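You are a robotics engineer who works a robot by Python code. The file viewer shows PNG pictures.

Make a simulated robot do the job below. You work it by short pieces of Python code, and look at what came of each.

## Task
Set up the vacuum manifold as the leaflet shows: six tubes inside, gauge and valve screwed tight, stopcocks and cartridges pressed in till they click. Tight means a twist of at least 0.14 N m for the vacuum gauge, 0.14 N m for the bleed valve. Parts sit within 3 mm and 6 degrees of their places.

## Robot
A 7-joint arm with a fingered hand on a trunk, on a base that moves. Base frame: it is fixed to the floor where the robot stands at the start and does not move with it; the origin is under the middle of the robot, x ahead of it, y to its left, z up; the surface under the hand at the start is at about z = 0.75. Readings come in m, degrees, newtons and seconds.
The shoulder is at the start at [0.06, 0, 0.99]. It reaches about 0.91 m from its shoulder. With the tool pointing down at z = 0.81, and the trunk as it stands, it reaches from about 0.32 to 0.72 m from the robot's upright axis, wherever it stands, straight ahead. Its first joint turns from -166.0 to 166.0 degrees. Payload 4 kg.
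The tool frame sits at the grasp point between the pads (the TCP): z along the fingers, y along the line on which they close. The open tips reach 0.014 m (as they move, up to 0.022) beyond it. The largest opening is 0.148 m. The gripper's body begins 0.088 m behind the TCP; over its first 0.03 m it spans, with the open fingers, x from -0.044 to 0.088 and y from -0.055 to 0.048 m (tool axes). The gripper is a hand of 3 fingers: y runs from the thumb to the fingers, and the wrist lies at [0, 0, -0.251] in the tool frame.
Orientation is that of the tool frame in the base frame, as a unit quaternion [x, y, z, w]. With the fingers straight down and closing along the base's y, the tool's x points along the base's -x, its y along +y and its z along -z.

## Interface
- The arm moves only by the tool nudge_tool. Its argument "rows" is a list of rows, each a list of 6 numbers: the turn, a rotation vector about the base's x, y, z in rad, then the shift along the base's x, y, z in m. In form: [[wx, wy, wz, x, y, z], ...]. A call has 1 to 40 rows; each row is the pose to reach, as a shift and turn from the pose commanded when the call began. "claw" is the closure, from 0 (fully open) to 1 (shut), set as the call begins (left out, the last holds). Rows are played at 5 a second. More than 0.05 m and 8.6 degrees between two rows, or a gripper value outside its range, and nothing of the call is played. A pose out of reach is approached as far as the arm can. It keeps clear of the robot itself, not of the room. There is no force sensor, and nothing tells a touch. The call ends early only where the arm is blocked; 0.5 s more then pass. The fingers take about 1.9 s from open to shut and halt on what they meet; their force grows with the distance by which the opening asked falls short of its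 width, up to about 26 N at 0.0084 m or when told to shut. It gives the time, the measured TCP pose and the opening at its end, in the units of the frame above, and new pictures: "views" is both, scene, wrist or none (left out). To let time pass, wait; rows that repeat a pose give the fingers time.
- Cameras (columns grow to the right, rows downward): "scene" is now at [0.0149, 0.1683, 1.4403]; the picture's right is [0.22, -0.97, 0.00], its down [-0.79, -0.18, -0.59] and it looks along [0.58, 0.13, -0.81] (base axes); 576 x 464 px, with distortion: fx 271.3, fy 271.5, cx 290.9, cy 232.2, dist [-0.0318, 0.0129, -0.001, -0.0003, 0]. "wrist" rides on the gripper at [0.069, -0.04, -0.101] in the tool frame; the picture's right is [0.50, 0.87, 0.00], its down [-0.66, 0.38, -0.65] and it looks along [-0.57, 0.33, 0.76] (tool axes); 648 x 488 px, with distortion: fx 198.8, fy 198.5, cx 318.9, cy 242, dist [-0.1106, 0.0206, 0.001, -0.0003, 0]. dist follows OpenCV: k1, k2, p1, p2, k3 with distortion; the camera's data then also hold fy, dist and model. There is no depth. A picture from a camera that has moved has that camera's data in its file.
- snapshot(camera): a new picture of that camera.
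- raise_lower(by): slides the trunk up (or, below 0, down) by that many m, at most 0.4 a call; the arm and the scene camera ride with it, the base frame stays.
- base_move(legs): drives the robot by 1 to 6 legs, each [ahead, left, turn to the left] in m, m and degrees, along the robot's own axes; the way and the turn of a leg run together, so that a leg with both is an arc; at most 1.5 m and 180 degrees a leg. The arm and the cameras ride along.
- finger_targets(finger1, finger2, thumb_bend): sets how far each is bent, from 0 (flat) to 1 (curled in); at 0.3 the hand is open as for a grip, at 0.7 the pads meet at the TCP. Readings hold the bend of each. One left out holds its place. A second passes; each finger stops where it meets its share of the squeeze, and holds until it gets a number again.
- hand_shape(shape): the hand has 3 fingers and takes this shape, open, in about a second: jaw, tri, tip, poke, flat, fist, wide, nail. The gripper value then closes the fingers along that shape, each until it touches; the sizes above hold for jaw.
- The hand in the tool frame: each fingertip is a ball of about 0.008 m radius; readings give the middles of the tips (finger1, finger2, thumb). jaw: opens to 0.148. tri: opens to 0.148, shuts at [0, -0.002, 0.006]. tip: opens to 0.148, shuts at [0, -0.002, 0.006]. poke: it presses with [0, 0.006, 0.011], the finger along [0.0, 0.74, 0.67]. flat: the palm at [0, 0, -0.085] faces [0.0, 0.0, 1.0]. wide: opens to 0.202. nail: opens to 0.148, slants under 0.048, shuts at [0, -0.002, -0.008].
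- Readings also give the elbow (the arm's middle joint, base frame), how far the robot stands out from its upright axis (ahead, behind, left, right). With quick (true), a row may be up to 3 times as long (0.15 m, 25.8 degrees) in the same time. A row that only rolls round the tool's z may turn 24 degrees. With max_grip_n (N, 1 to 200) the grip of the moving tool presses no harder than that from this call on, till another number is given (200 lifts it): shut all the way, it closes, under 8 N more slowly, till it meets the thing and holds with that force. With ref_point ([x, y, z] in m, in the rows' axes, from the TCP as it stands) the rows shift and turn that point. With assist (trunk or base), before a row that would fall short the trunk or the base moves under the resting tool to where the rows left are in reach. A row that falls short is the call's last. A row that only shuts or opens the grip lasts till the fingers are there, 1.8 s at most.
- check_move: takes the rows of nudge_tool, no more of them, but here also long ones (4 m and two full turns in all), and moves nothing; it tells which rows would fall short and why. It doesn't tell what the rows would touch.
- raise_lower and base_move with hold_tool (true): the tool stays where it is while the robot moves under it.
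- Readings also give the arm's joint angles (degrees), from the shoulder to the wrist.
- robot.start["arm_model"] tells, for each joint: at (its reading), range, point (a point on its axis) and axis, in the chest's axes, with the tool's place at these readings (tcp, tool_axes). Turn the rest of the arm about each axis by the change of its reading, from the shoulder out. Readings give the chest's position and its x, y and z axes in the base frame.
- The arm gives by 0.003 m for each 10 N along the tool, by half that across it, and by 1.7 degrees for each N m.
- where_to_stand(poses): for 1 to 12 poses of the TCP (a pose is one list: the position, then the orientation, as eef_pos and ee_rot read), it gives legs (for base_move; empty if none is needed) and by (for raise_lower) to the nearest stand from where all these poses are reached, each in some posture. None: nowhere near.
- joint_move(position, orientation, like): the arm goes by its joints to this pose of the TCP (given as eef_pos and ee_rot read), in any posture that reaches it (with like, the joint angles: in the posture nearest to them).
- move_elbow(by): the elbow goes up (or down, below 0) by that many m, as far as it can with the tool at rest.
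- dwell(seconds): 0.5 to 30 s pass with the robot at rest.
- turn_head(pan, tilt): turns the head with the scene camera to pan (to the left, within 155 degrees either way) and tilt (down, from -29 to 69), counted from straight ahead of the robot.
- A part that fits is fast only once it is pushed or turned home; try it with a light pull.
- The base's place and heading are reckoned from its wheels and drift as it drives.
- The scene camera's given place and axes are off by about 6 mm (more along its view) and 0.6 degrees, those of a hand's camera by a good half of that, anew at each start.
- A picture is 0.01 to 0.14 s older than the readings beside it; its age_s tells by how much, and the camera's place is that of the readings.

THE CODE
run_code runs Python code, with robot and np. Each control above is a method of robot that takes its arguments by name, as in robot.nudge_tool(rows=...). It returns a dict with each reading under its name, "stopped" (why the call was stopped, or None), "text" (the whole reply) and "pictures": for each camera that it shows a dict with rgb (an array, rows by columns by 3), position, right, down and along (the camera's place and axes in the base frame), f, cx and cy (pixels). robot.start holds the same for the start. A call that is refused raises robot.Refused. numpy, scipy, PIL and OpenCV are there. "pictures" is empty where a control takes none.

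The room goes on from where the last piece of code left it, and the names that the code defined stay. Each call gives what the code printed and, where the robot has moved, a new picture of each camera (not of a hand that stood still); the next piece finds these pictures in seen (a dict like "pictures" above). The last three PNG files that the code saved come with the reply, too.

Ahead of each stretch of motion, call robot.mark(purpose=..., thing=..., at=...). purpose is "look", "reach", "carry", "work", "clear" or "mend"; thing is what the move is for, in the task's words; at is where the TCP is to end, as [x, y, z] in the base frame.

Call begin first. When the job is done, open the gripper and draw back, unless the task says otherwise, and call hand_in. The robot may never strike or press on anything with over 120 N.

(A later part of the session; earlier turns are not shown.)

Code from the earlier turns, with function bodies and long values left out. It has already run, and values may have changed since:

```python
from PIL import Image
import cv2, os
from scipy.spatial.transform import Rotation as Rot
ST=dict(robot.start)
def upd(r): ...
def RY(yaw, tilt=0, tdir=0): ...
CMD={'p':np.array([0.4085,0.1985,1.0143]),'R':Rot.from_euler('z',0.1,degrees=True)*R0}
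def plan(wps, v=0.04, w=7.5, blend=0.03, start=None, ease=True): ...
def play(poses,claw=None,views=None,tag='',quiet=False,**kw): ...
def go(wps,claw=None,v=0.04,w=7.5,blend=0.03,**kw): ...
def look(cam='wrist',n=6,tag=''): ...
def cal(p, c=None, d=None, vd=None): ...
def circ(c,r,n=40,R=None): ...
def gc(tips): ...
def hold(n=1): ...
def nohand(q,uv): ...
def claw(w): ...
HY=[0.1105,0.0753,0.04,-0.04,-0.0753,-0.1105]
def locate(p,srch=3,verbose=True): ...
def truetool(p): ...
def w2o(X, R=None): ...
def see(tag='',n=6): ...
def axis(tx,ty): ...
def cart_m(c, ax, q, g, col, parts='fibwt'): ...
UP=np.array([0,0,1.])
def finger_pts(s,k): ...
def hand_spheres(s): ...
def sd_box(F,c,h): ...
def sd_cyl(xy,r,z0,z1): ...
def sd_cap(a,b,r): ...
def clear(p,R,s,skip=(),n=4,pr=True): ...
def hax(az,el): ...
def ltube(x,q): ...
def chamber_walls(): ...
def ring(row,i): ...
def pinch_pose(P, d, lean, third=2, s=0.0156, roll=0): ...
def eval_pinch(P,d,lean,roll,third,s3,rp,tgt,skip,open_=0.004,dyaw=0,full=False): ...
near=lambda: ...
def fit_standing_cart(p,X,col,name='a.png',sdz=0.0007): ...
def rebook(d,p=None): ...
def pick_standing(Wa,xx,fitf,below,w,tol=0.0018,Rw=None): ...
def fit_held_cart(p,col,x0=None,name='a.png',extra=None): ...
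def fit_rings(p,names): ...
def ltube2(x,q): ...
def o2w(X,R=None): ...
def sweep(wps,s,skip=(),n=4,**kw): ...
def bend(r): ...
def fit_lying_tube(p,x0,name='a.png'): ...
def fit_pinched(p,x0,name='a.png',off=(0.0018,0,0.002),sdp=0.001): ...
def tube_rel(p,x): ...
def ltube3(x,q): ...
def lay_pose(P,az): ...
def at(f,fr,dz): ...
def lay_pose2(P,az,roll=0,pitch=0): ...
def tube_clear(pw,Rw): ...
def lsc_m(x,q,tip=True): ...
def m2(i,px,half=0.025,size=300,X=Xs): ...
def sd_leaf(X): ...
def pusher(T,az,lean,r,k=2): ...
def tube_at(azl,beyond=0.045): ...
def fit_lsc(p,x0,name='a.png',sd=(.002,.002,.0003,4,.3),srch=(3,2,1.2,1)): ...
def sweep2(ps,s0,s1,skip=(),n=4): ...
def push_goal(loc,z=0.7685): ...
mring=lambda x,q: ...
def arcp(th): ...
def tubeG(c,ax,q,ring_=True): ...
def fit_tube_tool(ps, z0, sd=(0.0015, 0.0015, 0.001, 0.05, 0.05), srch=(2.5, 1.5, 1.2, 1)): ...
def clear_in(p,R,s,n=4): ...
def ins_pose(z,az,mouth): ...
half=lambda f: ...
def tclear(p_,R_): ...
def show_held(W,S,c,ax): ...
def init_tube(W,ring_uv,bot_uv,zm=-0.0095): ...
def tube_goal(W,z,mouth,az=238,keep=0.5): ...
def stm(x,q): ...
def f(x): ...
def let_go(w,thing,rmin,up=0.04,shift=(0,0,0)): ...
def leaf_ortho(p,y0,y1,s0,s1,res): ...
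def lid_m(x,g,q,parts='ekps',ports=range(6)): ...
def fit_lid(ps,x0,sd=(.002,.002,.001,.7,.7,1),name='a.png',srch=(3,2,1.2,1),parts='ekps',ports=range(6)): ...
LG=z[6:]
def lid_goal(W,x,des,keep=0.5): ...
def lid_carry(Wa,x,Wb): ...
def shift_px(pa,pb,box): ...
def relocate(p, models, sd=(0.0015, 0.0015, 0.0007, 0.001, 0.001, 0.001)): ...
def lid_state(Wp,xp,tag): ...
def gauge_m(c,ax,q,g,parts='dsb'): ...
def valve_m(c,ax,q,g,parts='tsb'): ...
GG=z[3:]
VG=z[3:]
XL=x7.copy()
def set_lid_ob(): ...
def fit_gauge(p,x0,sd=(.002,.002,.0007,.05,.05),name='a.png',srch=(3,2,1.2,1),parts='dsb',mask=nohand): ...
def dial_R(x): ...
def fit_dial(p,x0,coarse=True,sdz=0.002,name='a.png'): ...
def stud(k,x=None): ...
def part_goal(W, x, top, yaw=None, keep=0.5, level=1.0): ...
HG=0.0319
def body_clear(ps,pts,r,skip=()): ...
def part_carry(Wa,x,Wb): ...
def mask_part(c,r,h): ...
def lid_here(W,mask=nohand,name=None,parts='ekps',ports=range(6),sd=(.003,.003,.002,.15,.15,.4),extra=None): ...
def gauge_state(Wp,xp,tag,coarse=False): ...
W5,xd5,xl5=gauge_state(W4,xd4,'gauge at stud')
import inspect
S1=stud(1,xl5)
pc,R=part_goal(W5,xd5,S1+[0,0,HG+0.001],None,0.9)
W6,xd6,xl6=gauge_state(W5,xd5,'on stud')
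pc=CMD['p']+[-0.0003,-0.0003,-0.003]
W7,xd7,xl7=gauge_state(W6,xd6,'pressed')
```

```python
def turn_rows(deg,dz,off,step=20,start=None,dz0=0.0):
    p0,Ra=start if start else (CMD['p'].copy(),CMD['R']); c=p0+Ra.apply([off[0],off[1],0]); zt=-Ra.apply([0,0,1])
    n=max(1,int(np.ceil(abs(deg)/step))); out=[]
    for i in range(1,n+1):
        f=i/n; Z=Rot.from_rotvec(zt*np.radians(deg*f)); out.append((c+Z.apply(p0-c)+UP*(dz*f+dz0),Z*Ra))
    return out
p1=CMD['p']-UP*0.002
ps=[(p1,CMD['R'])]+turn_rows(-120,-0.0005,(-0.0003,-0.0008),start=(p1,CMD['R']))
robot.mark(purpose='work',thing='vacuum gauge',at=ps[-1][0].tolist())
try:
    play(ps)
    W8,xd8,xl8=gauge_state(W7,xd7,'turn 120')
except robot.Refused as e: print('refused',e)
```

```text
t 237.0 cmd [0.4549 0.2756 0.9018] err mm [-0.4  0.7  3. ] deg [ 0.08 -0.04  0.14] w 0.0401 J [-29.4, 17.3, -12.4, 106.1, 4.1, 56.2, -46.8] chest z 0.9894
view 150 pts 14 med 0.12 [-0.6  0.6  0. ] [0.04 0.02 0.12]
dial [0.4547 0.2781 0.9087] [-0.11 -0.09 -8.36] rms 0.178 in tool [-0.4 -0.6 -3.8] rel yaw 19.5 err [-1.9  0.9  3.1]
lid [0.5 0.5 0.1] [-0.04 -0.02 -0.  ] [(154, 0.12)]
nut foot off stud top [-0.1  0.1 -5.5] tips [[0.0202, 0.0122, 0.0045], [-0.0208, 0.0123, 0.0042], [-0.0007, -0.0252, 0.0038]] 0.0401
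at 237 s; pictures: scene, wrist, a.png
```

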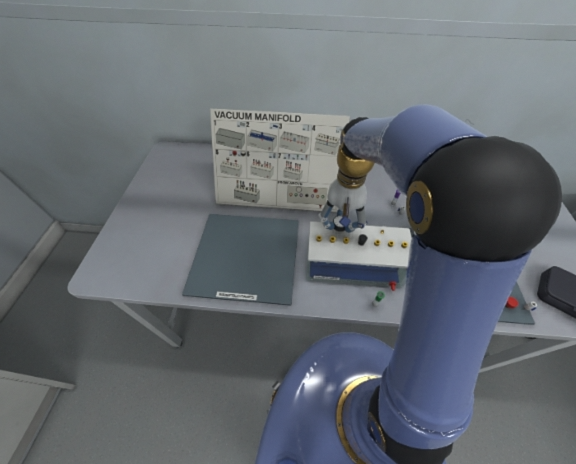

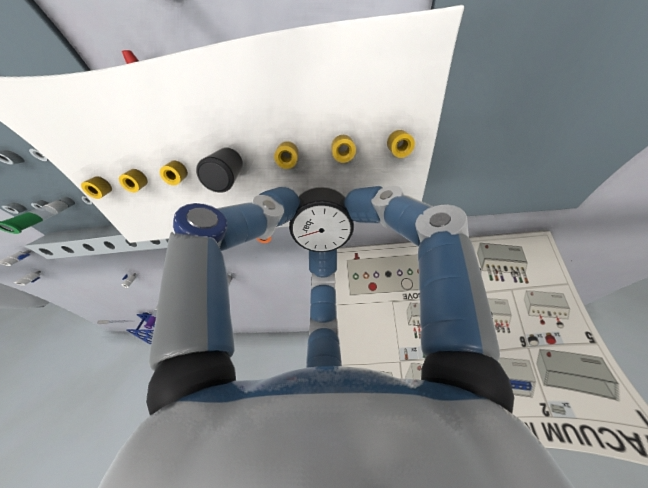

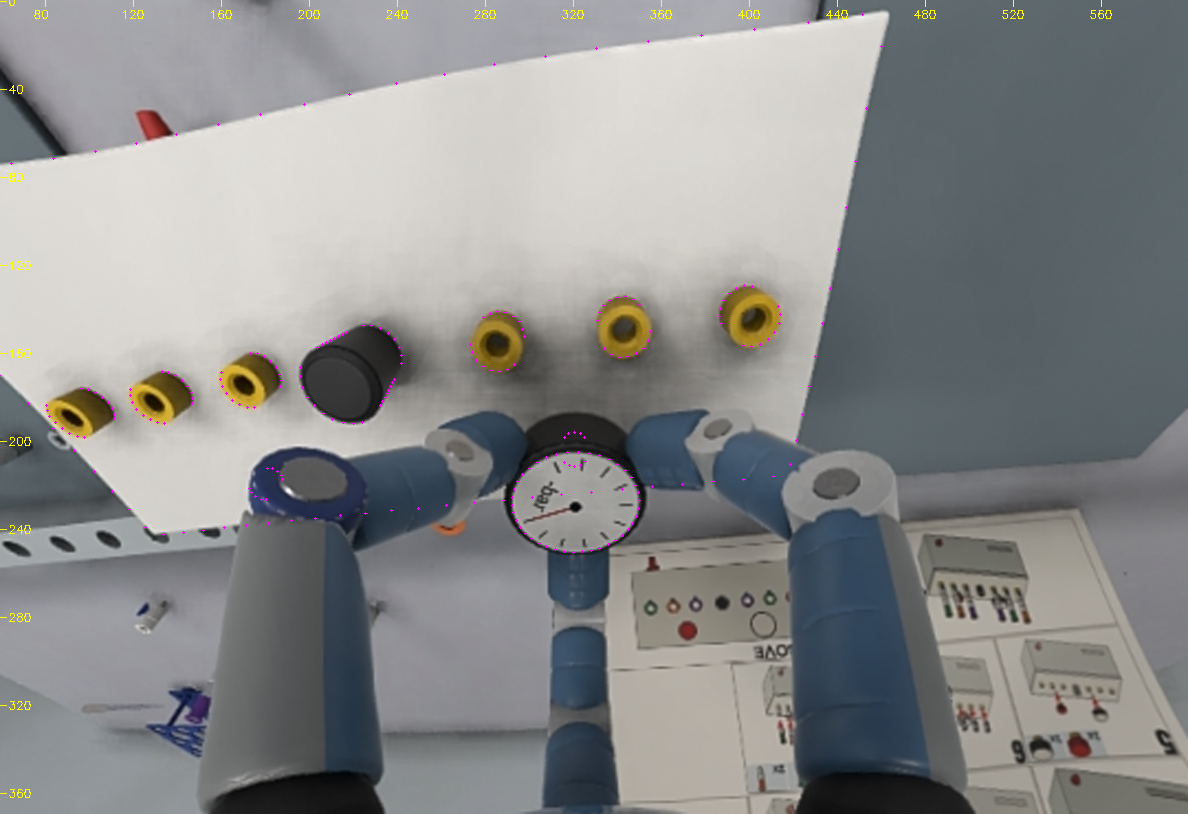

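```python
ps=turn_rows(-200,0.0,(-0.0003,-0.0007),step=20)
robot.mark(purpose='work',thing='vacuum gauge',at=ps[-1][0].tolist())
play(ps,max_grip_n=12)
W9,xd9,xl9=gauge_state(W8,xd8,'turn 320',coarse=True)
```

```text
t 239.4 cmd [0.4545 0.2742 0.9018] err mm [-0.4 -0.9  2.8] deg [-0.23  0.16  0.22] w 0.0406 J [-59.9, 24.1, -51.2, 106.1, 21.2, 59.4, 138.4] chest z 0.9888
view 151 pts 2 med 1.69 [ 0.1 -0.1  0.7] [0.02 0.03 0.02]
dial [0.4554 0.2765 0.9078] [8.0000e-02 1.9000e-01 1.5155e+02] rms 0.225 in tool [-0.  -0.9 -3.5] rel yaw 19.5 err [-1.4 -0.6  2.6]
lid [ 1.3 -1.  -0.1] [ 0.07 -0.24 -0.  ] [(112, 0.2)]
nut foot off stud top [-0.4 -0.2 -6.4] tips [[0.0212, 0.0126, 0.0052], [-0.0226, 0.0122, 0.0036], [0.0002, -0.0265, 0.0052]] 0.0406
at 239 s; pictures: scene, wrist, a.png
```

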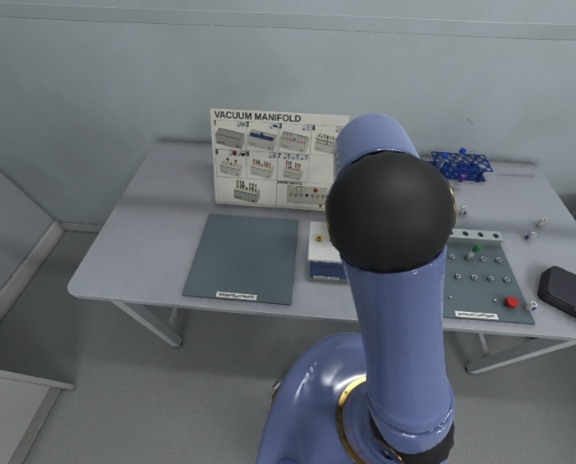

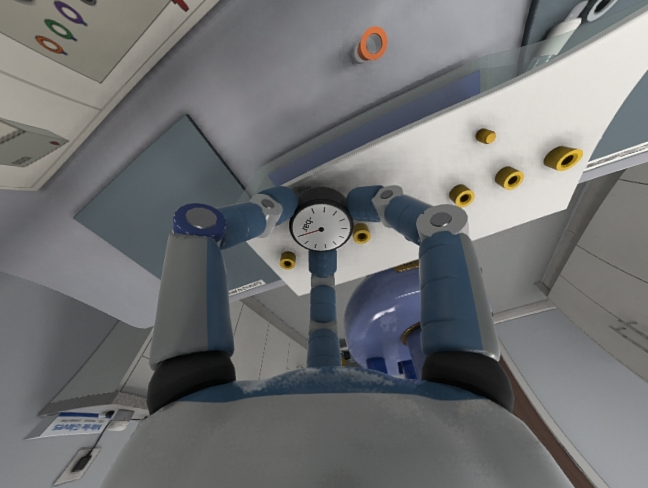

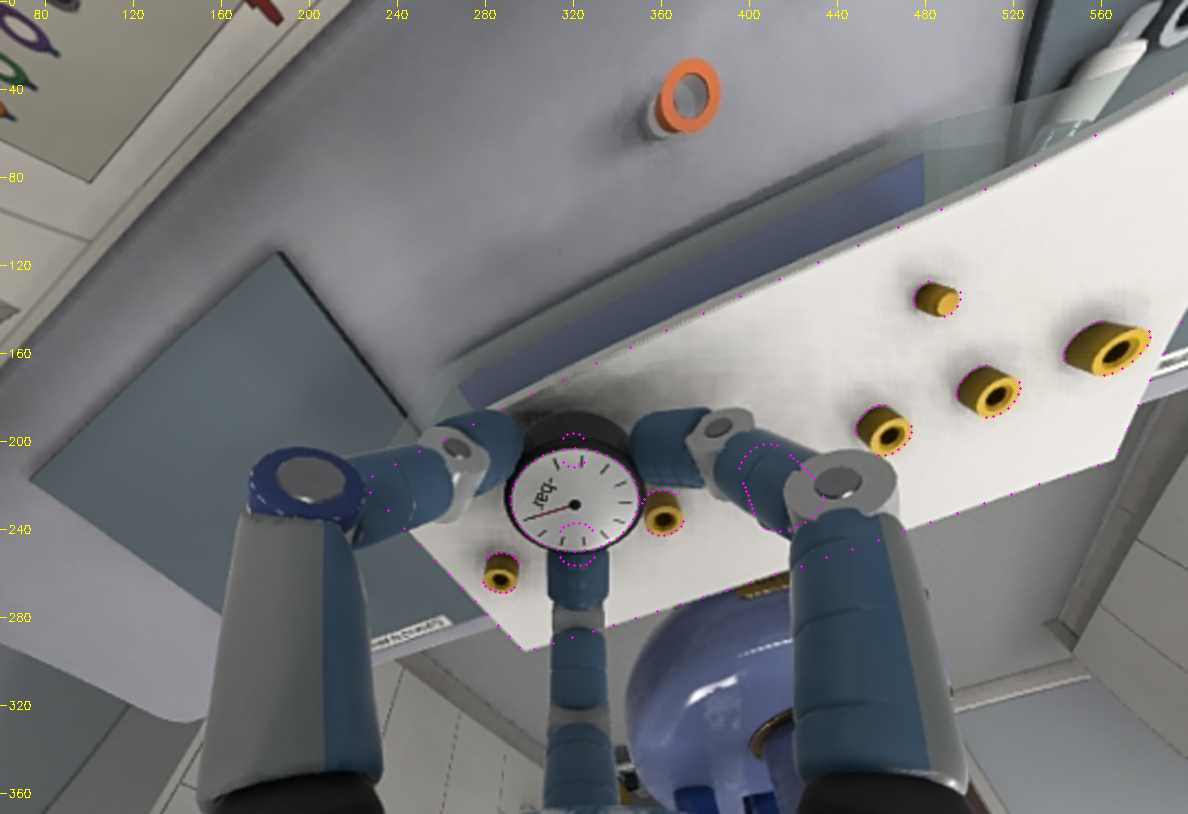

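```python
print(ST["joints allow a turn about the tool's z of"])
for y in range(90,-250,-20): 
    c=clear(*o2w(CMD['p']-UP*0.002,RY(y)),0.037,skip=('gauge',),pr=False)[0]; print(y,c,end='; ')
print()
robot.mark(purpose='work',thing='vacuum gauge',at=CMD['p'].tolist())
play(hold(1),claw=claw(0.054),quiet=True); g=gc(ST['fingertips']); print(ST['fingertips'],g)
if g[1]>0.0305:
    play(turn_rows(330,0.0005,(-0.0003,-0.0007),step=23))
    W10=see('rewound'); xd10=fit_dial(W10,xd9,False); xl10=lid_here(W10,mask_part(xd10[:3],0.02,0.02),'a.png',extra=circ(xd10[:3],0.0177))
    print(((xd10[:3]-axis(xd10[3],xd10[4])*HG-stud(1,xl10))*1000).round(1),ST['fingertips'])
```

```text
[70.0, -330.0]
90 (5.9, 'knob', 'f1tip'); 70 (2.9, 'port3', 'f1tip'); 50 (3.0, 'port3', 'f1tip'); 30 (4.8, 'port2', 'f1tip'); 10 (2.8, 'port2', 'f1tip'); -10 (6.9, 'port2', 'f1tip'); -30 (9.6, 'port3', 'thtip'); -50 (2.9, 'port3', 'thtip'); -70 (3.0, 'port3', 'thtip'); -90 (4.8, 'port2', 'thtip'); -110 (2.8, 'port2', 'thtip'); -130 (6.9, 'port2', 'thtip'); -150 (5.9, 'knob', 'f2tip'); -170 (2.9, 'port3', 'f2tip'); -190 (3.0, 'port3', 'f2tip'); -210 (4.8, 'port2', 'f2tip'); -230 (2.8, 'port2', 'f2tip'); 
[[0.0288, 0.017, 0.0056], [-0.0301, 0.0169, 0.0068], [0.0003, -0.0348, 0.0061]] (array([-0.00062028, -0.00055342]), np.float64(0.034258946984367794))
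t 244.4 cmd [0.4542 0.2744 0.9023] err mm [ 0.1 -0.9  0.9] deg [-0.06  0.29  0.55] w 0.054 J [-12.0, 17.3, 8.1, 105.9, -3.3, 56.5, -170.7] chest z 0.9887
view 152 pts 14 med 0.15 [-1.1 -0.2 -0.7] [-0.01  0.05  0.08]
dial [0.4545 0.2768 0.9083] [-9.0000e-02  4.0000e-01  1.5152e+02] rms 0.189 in tool [ 0.1 -0.1 -4.5] rel yaw 49.2 err [-1.4  0.2  1.5]
lid [ 0.  -0.6  0.1] [-0.07 -0.38  0.1 ] [(101, 0.15)]
[ 0.3 -0.4 -6.1] [[0.0298, 0.0178, 0.0063], [-0.0301, 0.0169, 0.0068], [0.0003, -0.0348, 0.0061]]
at 244 s; pictures: scene, wrist, a.png
```

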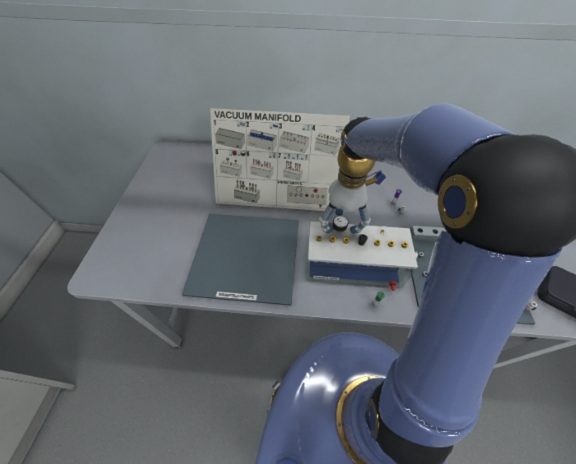

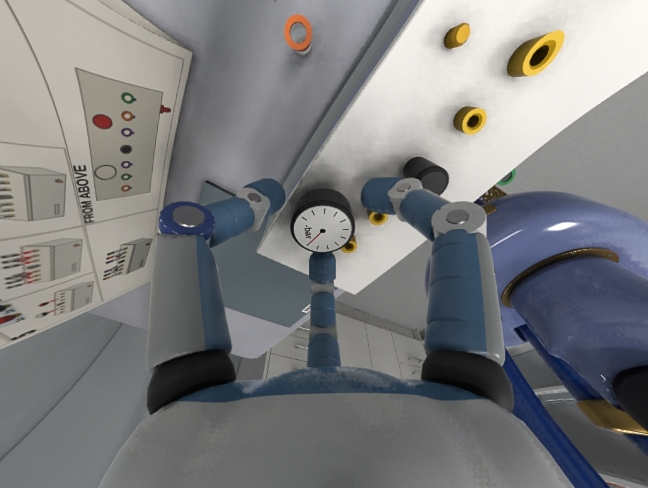

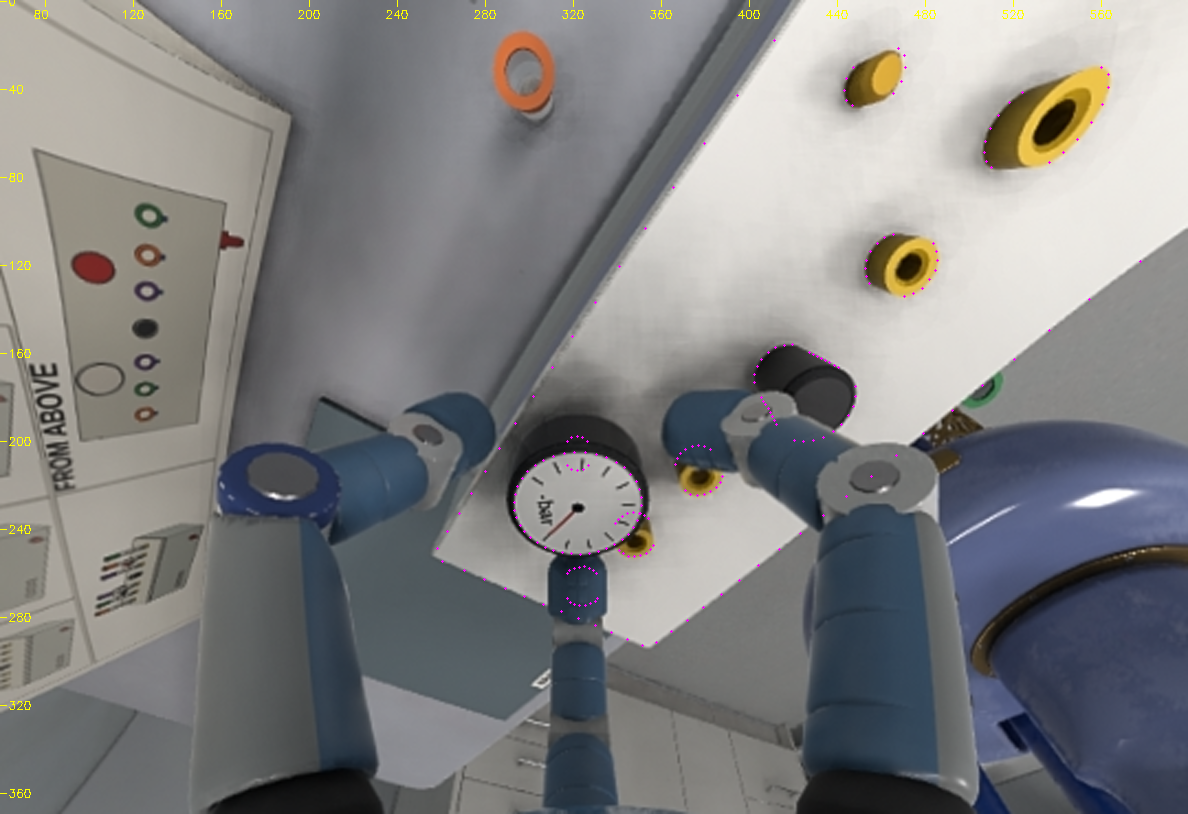

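```python
robot.mark(purpose='work',thing='vacuum gauge',at=CMD['p'].tolist())
r=play(hold(1),claw=claw(0.031),max_grip_n=12,quiet=True); print(r['fingertips'],r['width'])
play(turn_rows(-180,-0.001,(0.0,-0.0002),step=20))
W11,xd11,xl11=gauge_state(W10,xd10,'turn',coarse=True)
```

```text
[[0.0222, 0.0121, 0.0049], [-0.0218, 0.0128, 0.0052], [-0.0001, -0.0254, 0.0053]] 0.0368
t 248.0 cmd [0.4546 0.2745 0.9013] err mm [-0.6  0.9  1.3] deg [-0.03 -0.03 -0.18] w 0.0368 J [-35.8, 18.0, -20.2, 106.3, 7.1, 56.1, 1.0] chest z 0.9894
view 153 pts 8 med 0.21 [-1.4  0.3 -0.9] [-0.    0.09  0.01]
dial [0.4555 0.2774 0.9072] [ 2.3000e-01 -1.6000e-01  3.3152e+02] rms 0.195 in tool [ 0.3  0.6 -5.2] rel yaw 50.0 err [-1.1  0.2  0.7]
lid [ 1.2 -0.3 -0.5] [-0.05 -0.15 -0.08] [(92, 0.27)]
nut foot off stud top [-0.2  0.3 -6.3] tips [[0.0222, 0.0121, 0.0049], [-0.0218, 0.0128, 0.0052], [-0.0001, -0.0254, 0.0053]] 0.0368
at 248 s; pictures: scene, wrist, a.png
```

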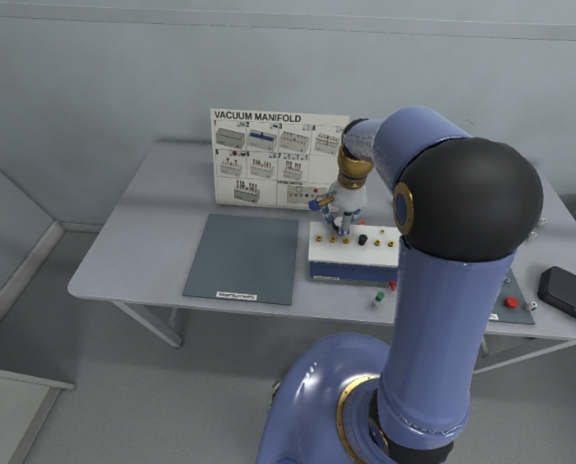

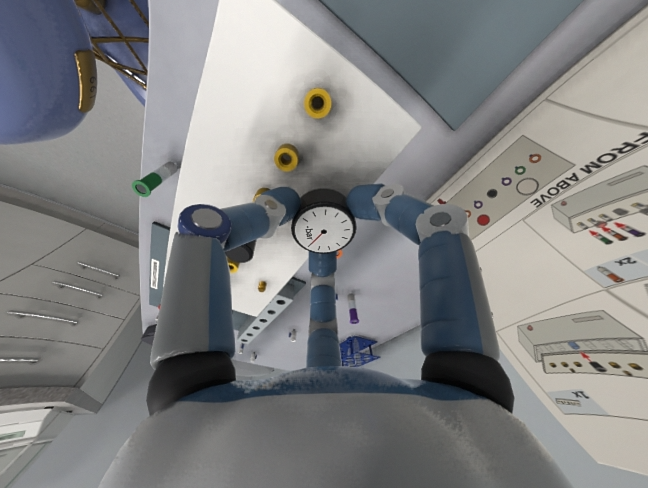

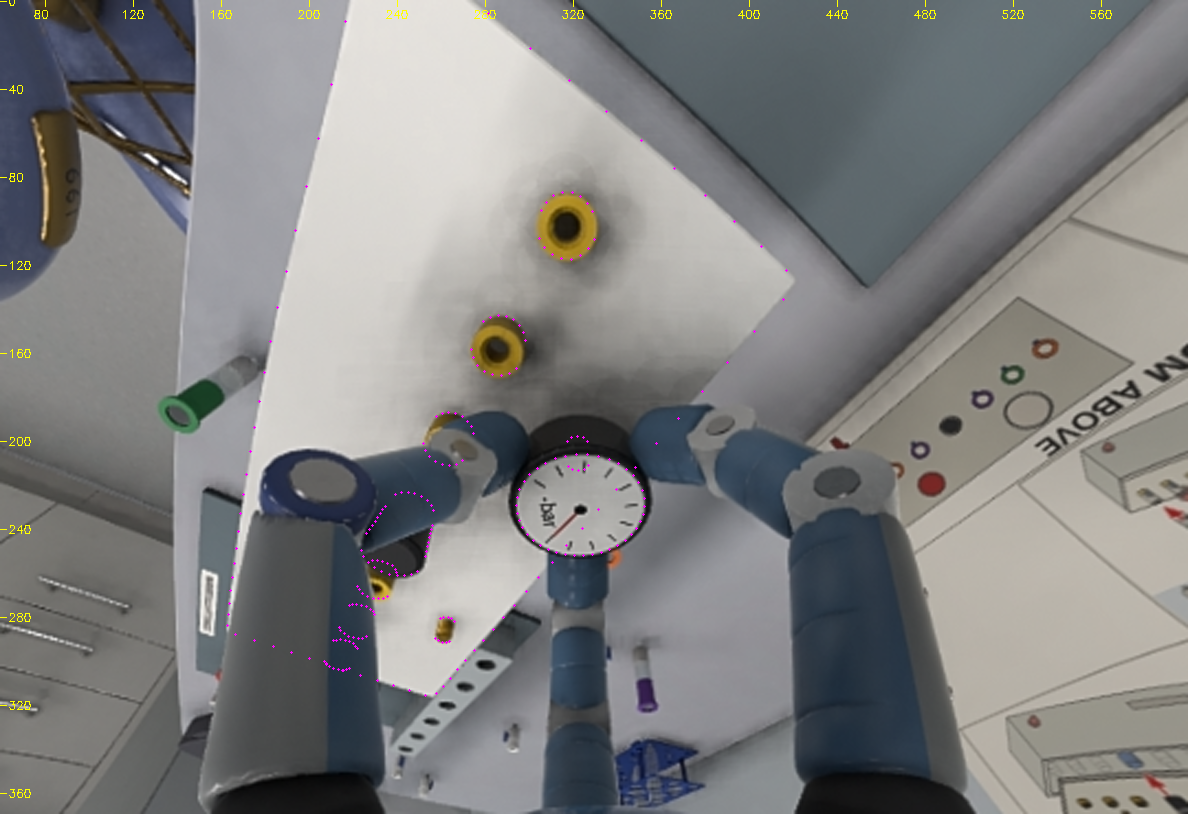

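```python
play(turn_rows(-180,-0.0007,(0.0002,0.0003),step=20))
W12,xd12,xl12=gauge_state(W11,xd11,'turn',coarse=True)
```

```text
t 250.2 cmd [0.4551 0.275  0.9006] err mm [0.8 0.4 1.9] deg [ 0.03  0.22 -0.02] w 0.0368 J [-64.1, 27.5, -57.7, 106.0, 26.4, 60.7, 164.3] chest z 0.9901
view 154 pts 15 med 0.20 [-0.9  1.3  0.5] [-0.01  0.07  0.09]
dial [0.4546 0.277  0.9065] [-1.7000e-01  1.3000e-01  1.5177e+02] rms 0.186 in tool [ 0.5  0.5 -5.3] rel yaw 49.9 err [-1.7  0.3  0.7]
lid [ 0.4 -0.5 -0.6] [ 0.04 -0.42  0.2 ] [(97, 0.13)]
nut foot off stud top [ 0.2 -0.2 -7.3] tips [[0.0222, 0.0121, 0.0049], [-0.0222, 0.0126, 0.0047], [-0.0001, -0.0254, 0.0053]] 0.0368
at 250 s; pictures: scene, wrist, a.png
```

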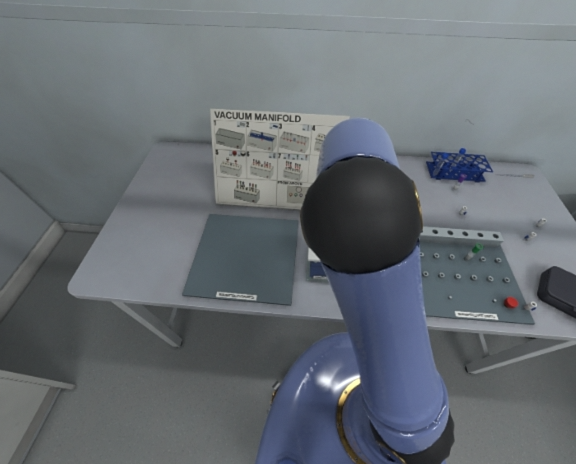

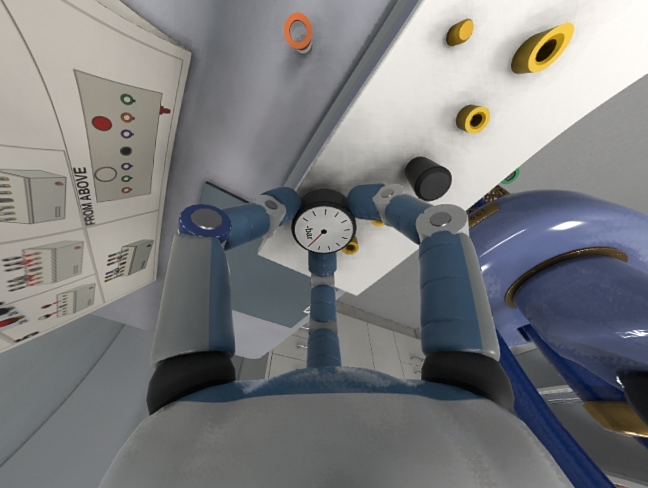

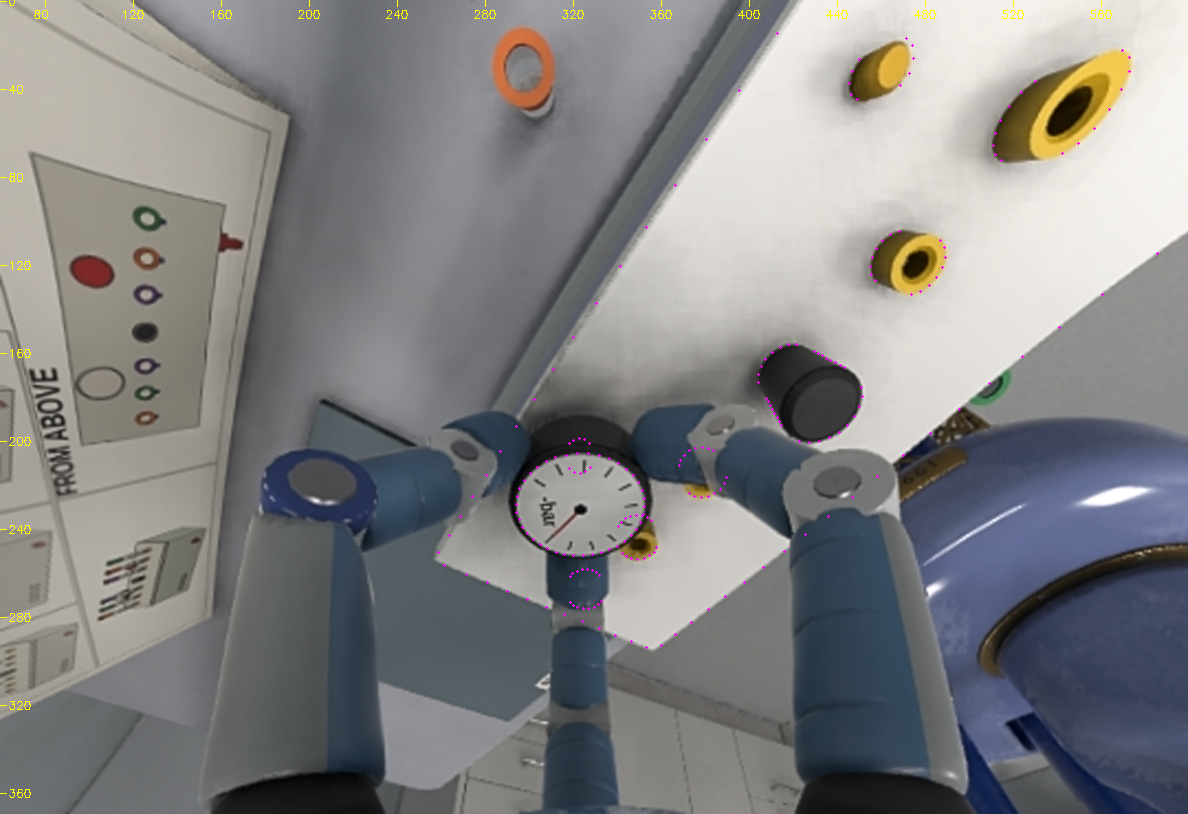

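```python
def rewind(deg,dz,w_open,rmin,off=(0,0)):
    play(hold(1),claw=claw(w_open),quiet=True); g=gc(ST['fingertips']); print(ST['fingertips'],round(g[1],4))
    if g[1]<rmin: print('not open'); return False
    play(turn_rows(deg,dz,off,step=23)); return True
robot.mark(purpose='work',thing='vacuum gauge',at=CMD['p'].tolist())
if rewind(355,0.001,0.054,0.0305,(0.0002,0.0003)):
    W13=see('rewound'); xd13=fit_dial(W13,xd12,False)
    r=play(hold(1),claw=claw(0.031),max_grip_n=12,quiet=True); print(r['fingertips'],r['width'])
    off=truetool(W13)[1].inv().apply(xd13[:3]-truetool(W13)[0])[:2]
    play(turn_rows(-175,-0.0008,off,step=20))
    W14,xd14,xl14=gauge_state(W13,xd13,'turn',coarse=True)
```

```text
[[0.0293, 0.0171, 0.0058], [-0.0294, 0.0166, 0.0058], [-0.0004, -0.0338, 0.0053]] 0.0338
t 255.1 cmd [0.4552 0.275  0.9016] err mm [ 0.2 -0.6  1.1] deg [0.07 0.47 0.59] w 0.0545 J [-12.2, 17.4, 7.8, 105.9, -2.9, 56.5, -166.2] chest z 0.9887
view 155 pts 11 med 0.18 [-1.9  0.5 -0.6] [0.01 0.09 0.1 ]
dial [0.4545 0.2775 0.9069] [ -0.2    0.3  151.45] rms 0.189 in tool [-0.4  0.1 -4.3] rel yaw 54.1 err [-2.1 -0.1  1. ]
[[0.0218, 0.0122, 0.005], [-0.0232, 0.0133, 0.0049], [-0.0003, -0.0254, 0.005]] 0.0383
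t 259.0 cmd [0.4548 0.2758 0.9008] err mm [-0.2  0.1  0.6] deg [-0.12  0.04  0.14] w 0.0372 J [-35.8, 18.1, -19.9, 106.2, 7.0, 56.2, 1.1] chest z 0.989
view 156 pts 8 med 0.18 [-0.6  0.3 -0.8] [0.02 0.06 0.03]
dial [0.4556 0.278  0.9061] [  0.16  -0.17 -23.41] rms 0.191 in tool [-0.1  0.5 -4.8] rel yaw 54.9 err [-1.3 -0.1  0.6]
lid [ 1.2  0.3 -0.4] [-0.12 -0.07 -0.03] [(96, 0.33)]
nut foot off stud top [-0.1  0.2 -7.5] tips [[0.0211, 0.013, 0.0052], [-0.0223, 0.0133, 0.0045], [-0.0003, -0.0254, 0.005]] 0.0372
at 259 s; pictures: scene, wrist, a.png
```

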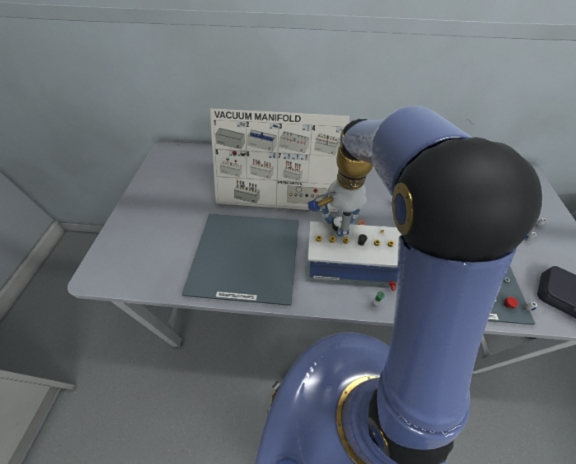

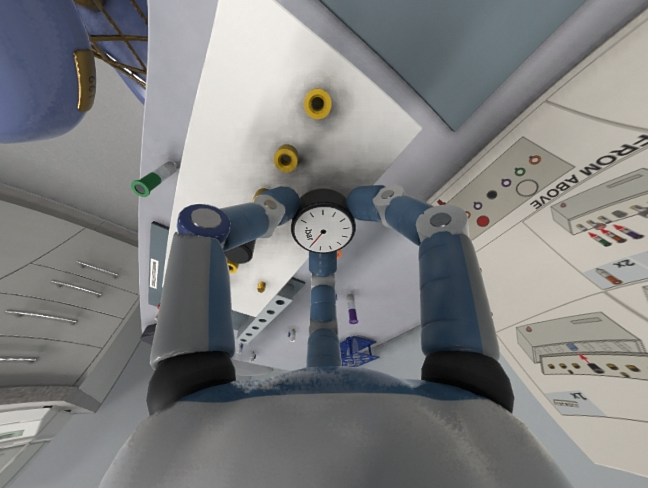

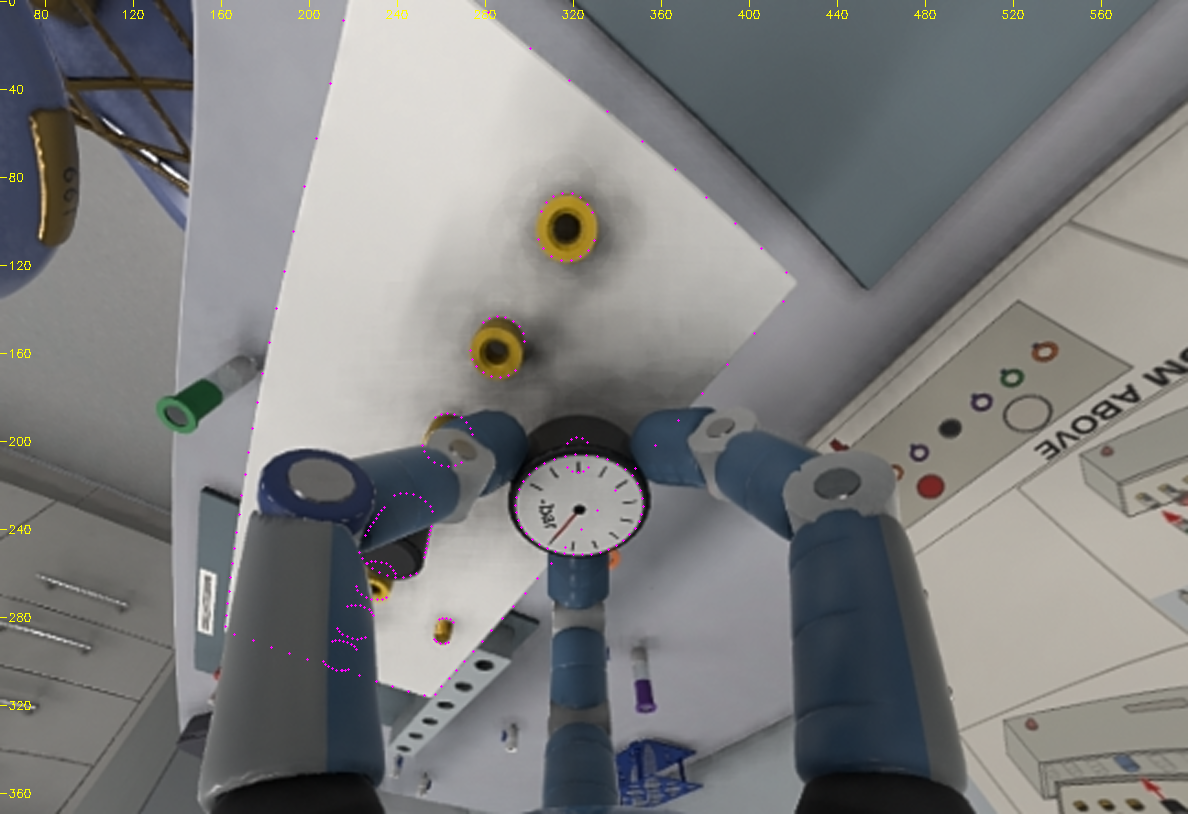

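```python
play(turn_rows(-180,-0.0007,off,step=20),max_grip_n=6)
W15,xd15,xl15=gauge_state(W14,xd14,'turn',coarse=True)
```

```text
t 261.2 cmd [0.4552 0.275  0.9001] err mm [-1.6 -0.5  2. ] deg [ 0.03  0.22 -0.02] w 0.0374 J [-64.0, 27.2, -57.3, 106.1, 26.0, 60.5, 164.8] chest z 0.9892
view 157 pts 15 med 0.17 [ 0.2 -0.4 -0.4] [-0.06  0.03  0.05]
dial [0.454  0.2771 0.9057] [-3.000e-02  3.300e-01  1.582e+02] rms 0.187 in tool [ 0.7  0.1 -4.5] rel yaw 56.5 err [-2.8  0.6  1.2]
lid [-0.4 -0.4 -0.1] [ 0.03 -0.4   0.06] [(97, 0.14)]
nut foot off stud top [ 0.1 -0.3 -8.6] tips [[0.0228, 0.0114, 0.0046], [-0.0223, 0.0133, 0.0045], [-0.0002, -0.0261, 0.0054]] 0.0374
at 261 s; pictures: scene, wrist, a.png
```

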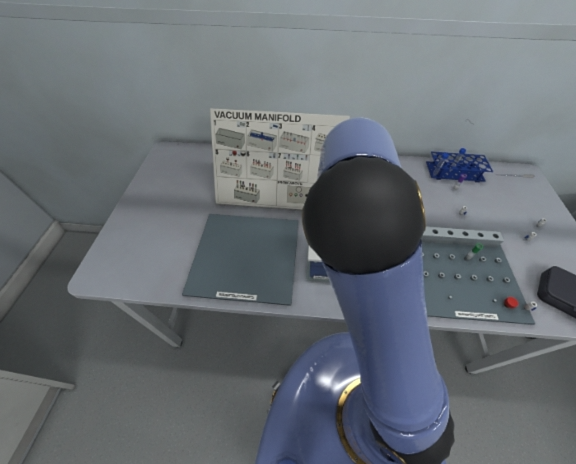

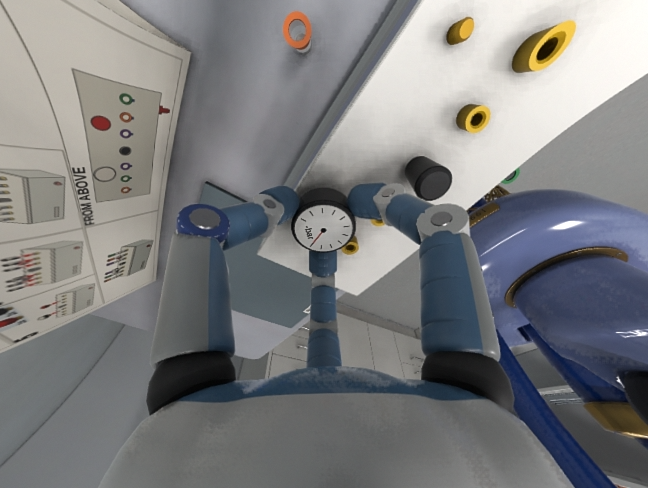

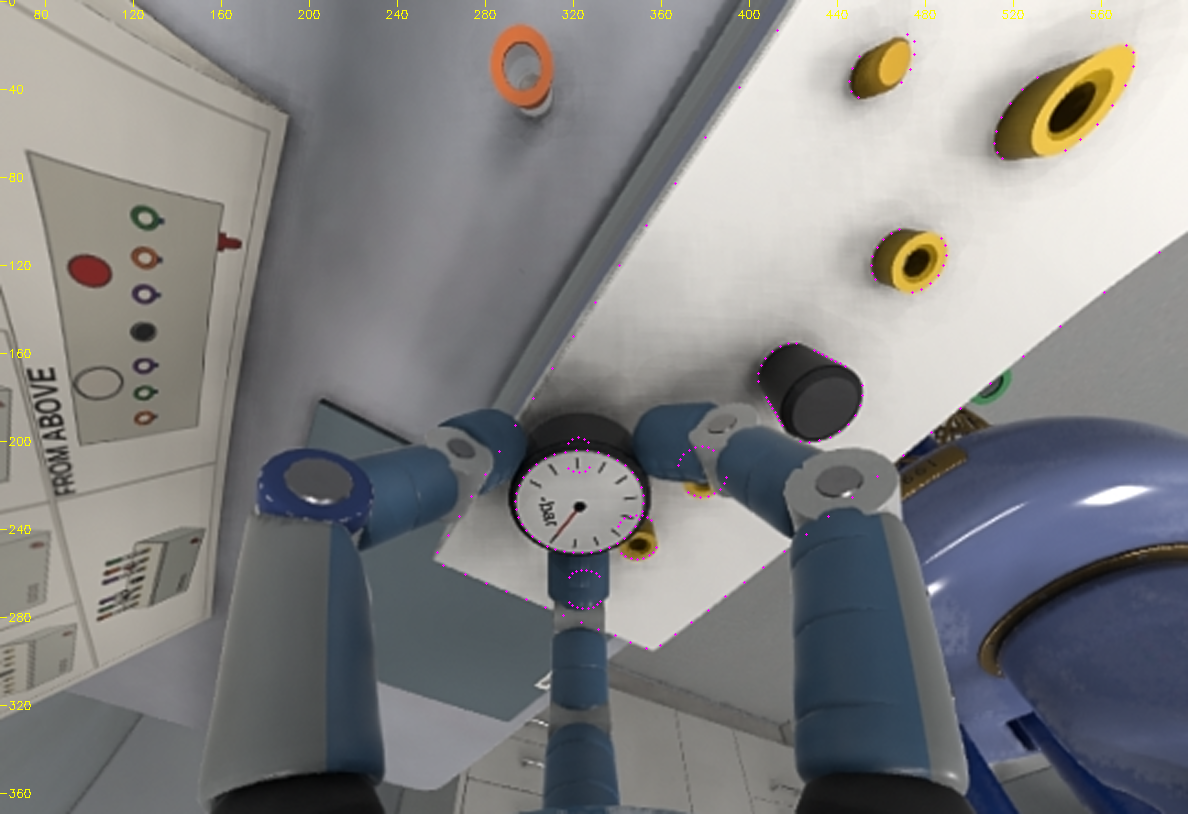

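```python
robot.mark(purpose='work',thing='vacuum gauge',at=CMD['p'].tolist())
if rewind(253,0.001,0.054,0.0305,(0.0002,0.0003)):
    W16=see('rewound'); xd16=fit_dial(W16,xd15,False)
    r=play(hold(1),claw=claw(0.031),max_grip_n=6,quiet=True); print(r['fingertips'],r['width'])
    off=truetool(W16)[1].inv().apply(xd16[:3]-truetool(W16)[0])[:2]
    play(turn_rows(-100,-0.0004,off,step=20))
    W17,xd17,xl17=gauge_state(W16,xd16,'turn',coarse=True)
```

```text
[[0.0296, 0.0168, 0.0061], [-0.0301, 0.0167, 0.0063], [-0.0002, -0.0338, 0.0057]] 0.0341
t 265.1 cmd [0.4551 0.2744 0.9011] err mm [ 1.5 -0.  -0.7] deg [0.14 0.21 0.68] w 0.0534 J [-24.5, 17.4, -6.9, 106.2, 2.5, 55.9, -68.9] chest z 0.9891
view 158 pts 12 med 0.10 [ 0.  -0.5  0.5] [-0.01  0.01 -0.02]
dial [0.4553 0.2778 0.905 ] [-2.500e-01 -3.000e-02  1.576e+02] rms 0.204 in tool [ 1.   0.8 -4.2] rel yaw 162.2 err [-0.4  0.2 -0.3]
[[0.023, 0.0136, 0.0059], [-0.0216, 0.0128, 0.0065], [0.0003, -0.0243, 0.0063]] 0.0357
t 267.7 cmd [0.4531 0.2746 0.9006] err mm [ 1.  -0.4  1.8] deg [-0.1  -0.33  0.1 ] w 0.0356 J [-39.7, 18.2, -24.9, 106.8, 8.7, 55.9, 26.2] chest z 0.9892
view 159 pts 8 med 0.17 [-0.4  1.3 -0. ] [0.   0.04 0.03]
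dial [0.4553 0.2755 0.905 ] [  0.37  -0.16 121.55] rms 0.232 in tool [-0.3  1.  -3.1] rel yaw -133.3 err [-0.2 -0.8  1.3]
lid [ 0.4 -2.  -0.3] [-0.01 -0.13 -0.41] [(116, 0.19)]
nut foot off stud top [-0.1  0.2 -8.8] tips [[0.0218, 0.0122, 0.0061], [-0.0221, 0.013, 0.0062], [0.0003, -0.0243, 0.0063]] 0.0356
at 268 s; pictures: scene, wrist, a.png
```

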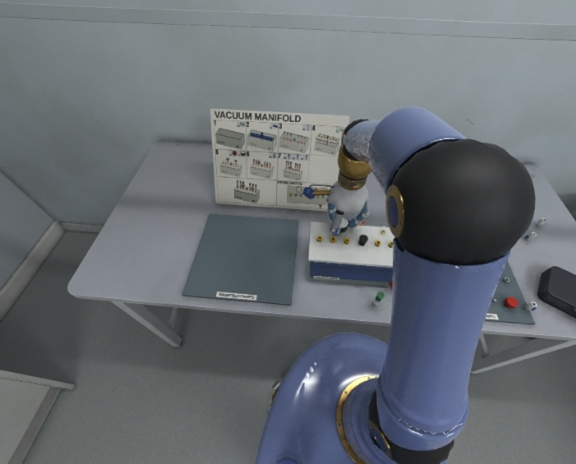

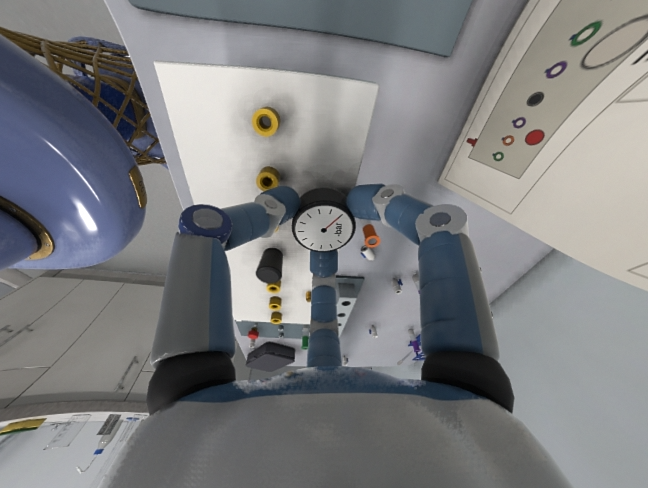

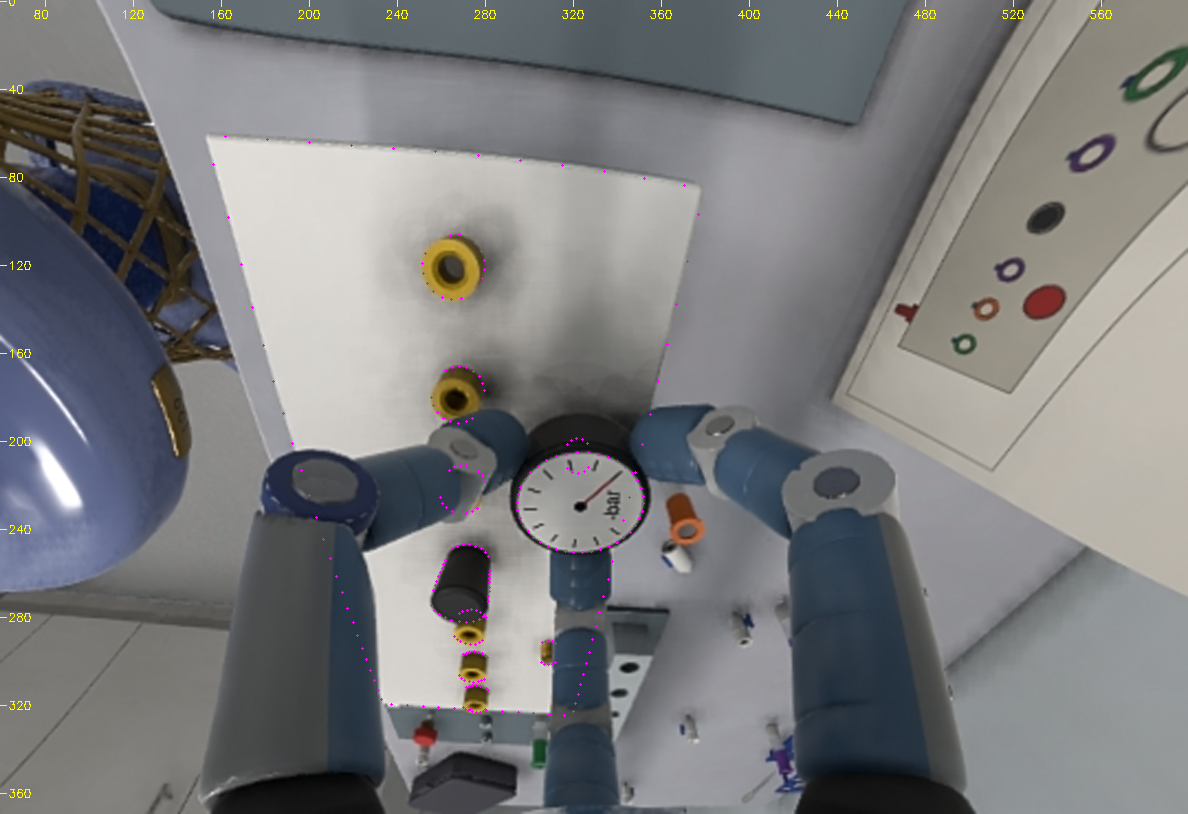

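```python
def yaw_err(W): return round(float(np.degrees((w2o(*truetool(W))[1]*W['cmd'][1].inv()).as_rotvec()[2])),2)
print([yaw_err(W) for W in (W8,W9,W11,W12,W14,W15,W16,W17)])
robot.mark(purpose='work',thing='vacuum gauge',at=CMD['p'].tolist())
play(hold(1)+turn_rows(-24,0,(0.0,0.0),step=8),max_grip_n=14)
W18,xd18,xl18=gauge_state(W17,xd17,'tighten',coarse=True); print(yaw_err(W18),'gauge vs lid',xd17[5]-xl17[5],xd18[5]-xl18[5])
```

```text
[0.43, 0.28, -0.21, 0.1, -0.0, -0.03, 0.66, 0.17]
t 269.0 cmd [0.4531 0.2746 0.9006] err mm [-0.5 -0.7  0.9] deg [-0.13 -0.18  0.56] w 0.0347 J [-42.9, 18.7, -28.5, 106.8, 10.2, 56.2, 48.6] chest z 0.9892
view 160 pts 7 med 0.18 [-1.  -1.3 -0.1] [-0.05  0.05 -0.03]
dial [0.4553 0.2754 0.9049] [  0.33  -0.17 110.14] rms 0.228 in tool [ 0.3  2.6 -3.3] rel yaw -121.3 err [-1.6 -0.1  0.9]
lid [ 0.6 -1.8 -0. ] [ 0.05 -0.15 -0.43] [(109, 0.14)]
nut foot off stud top [-0.3  0.  -9.3] tips [[0.0229, 0.0094, 0.0058], [-0.0204, 0.0149, 0.0047], [0.0001, -0.0232, 0.0044]] 0.0347
0.66 gauge vs lid 113.61945815849043 102.22708035490822
at 269 s; pictures: scene, wrist, a.png
```

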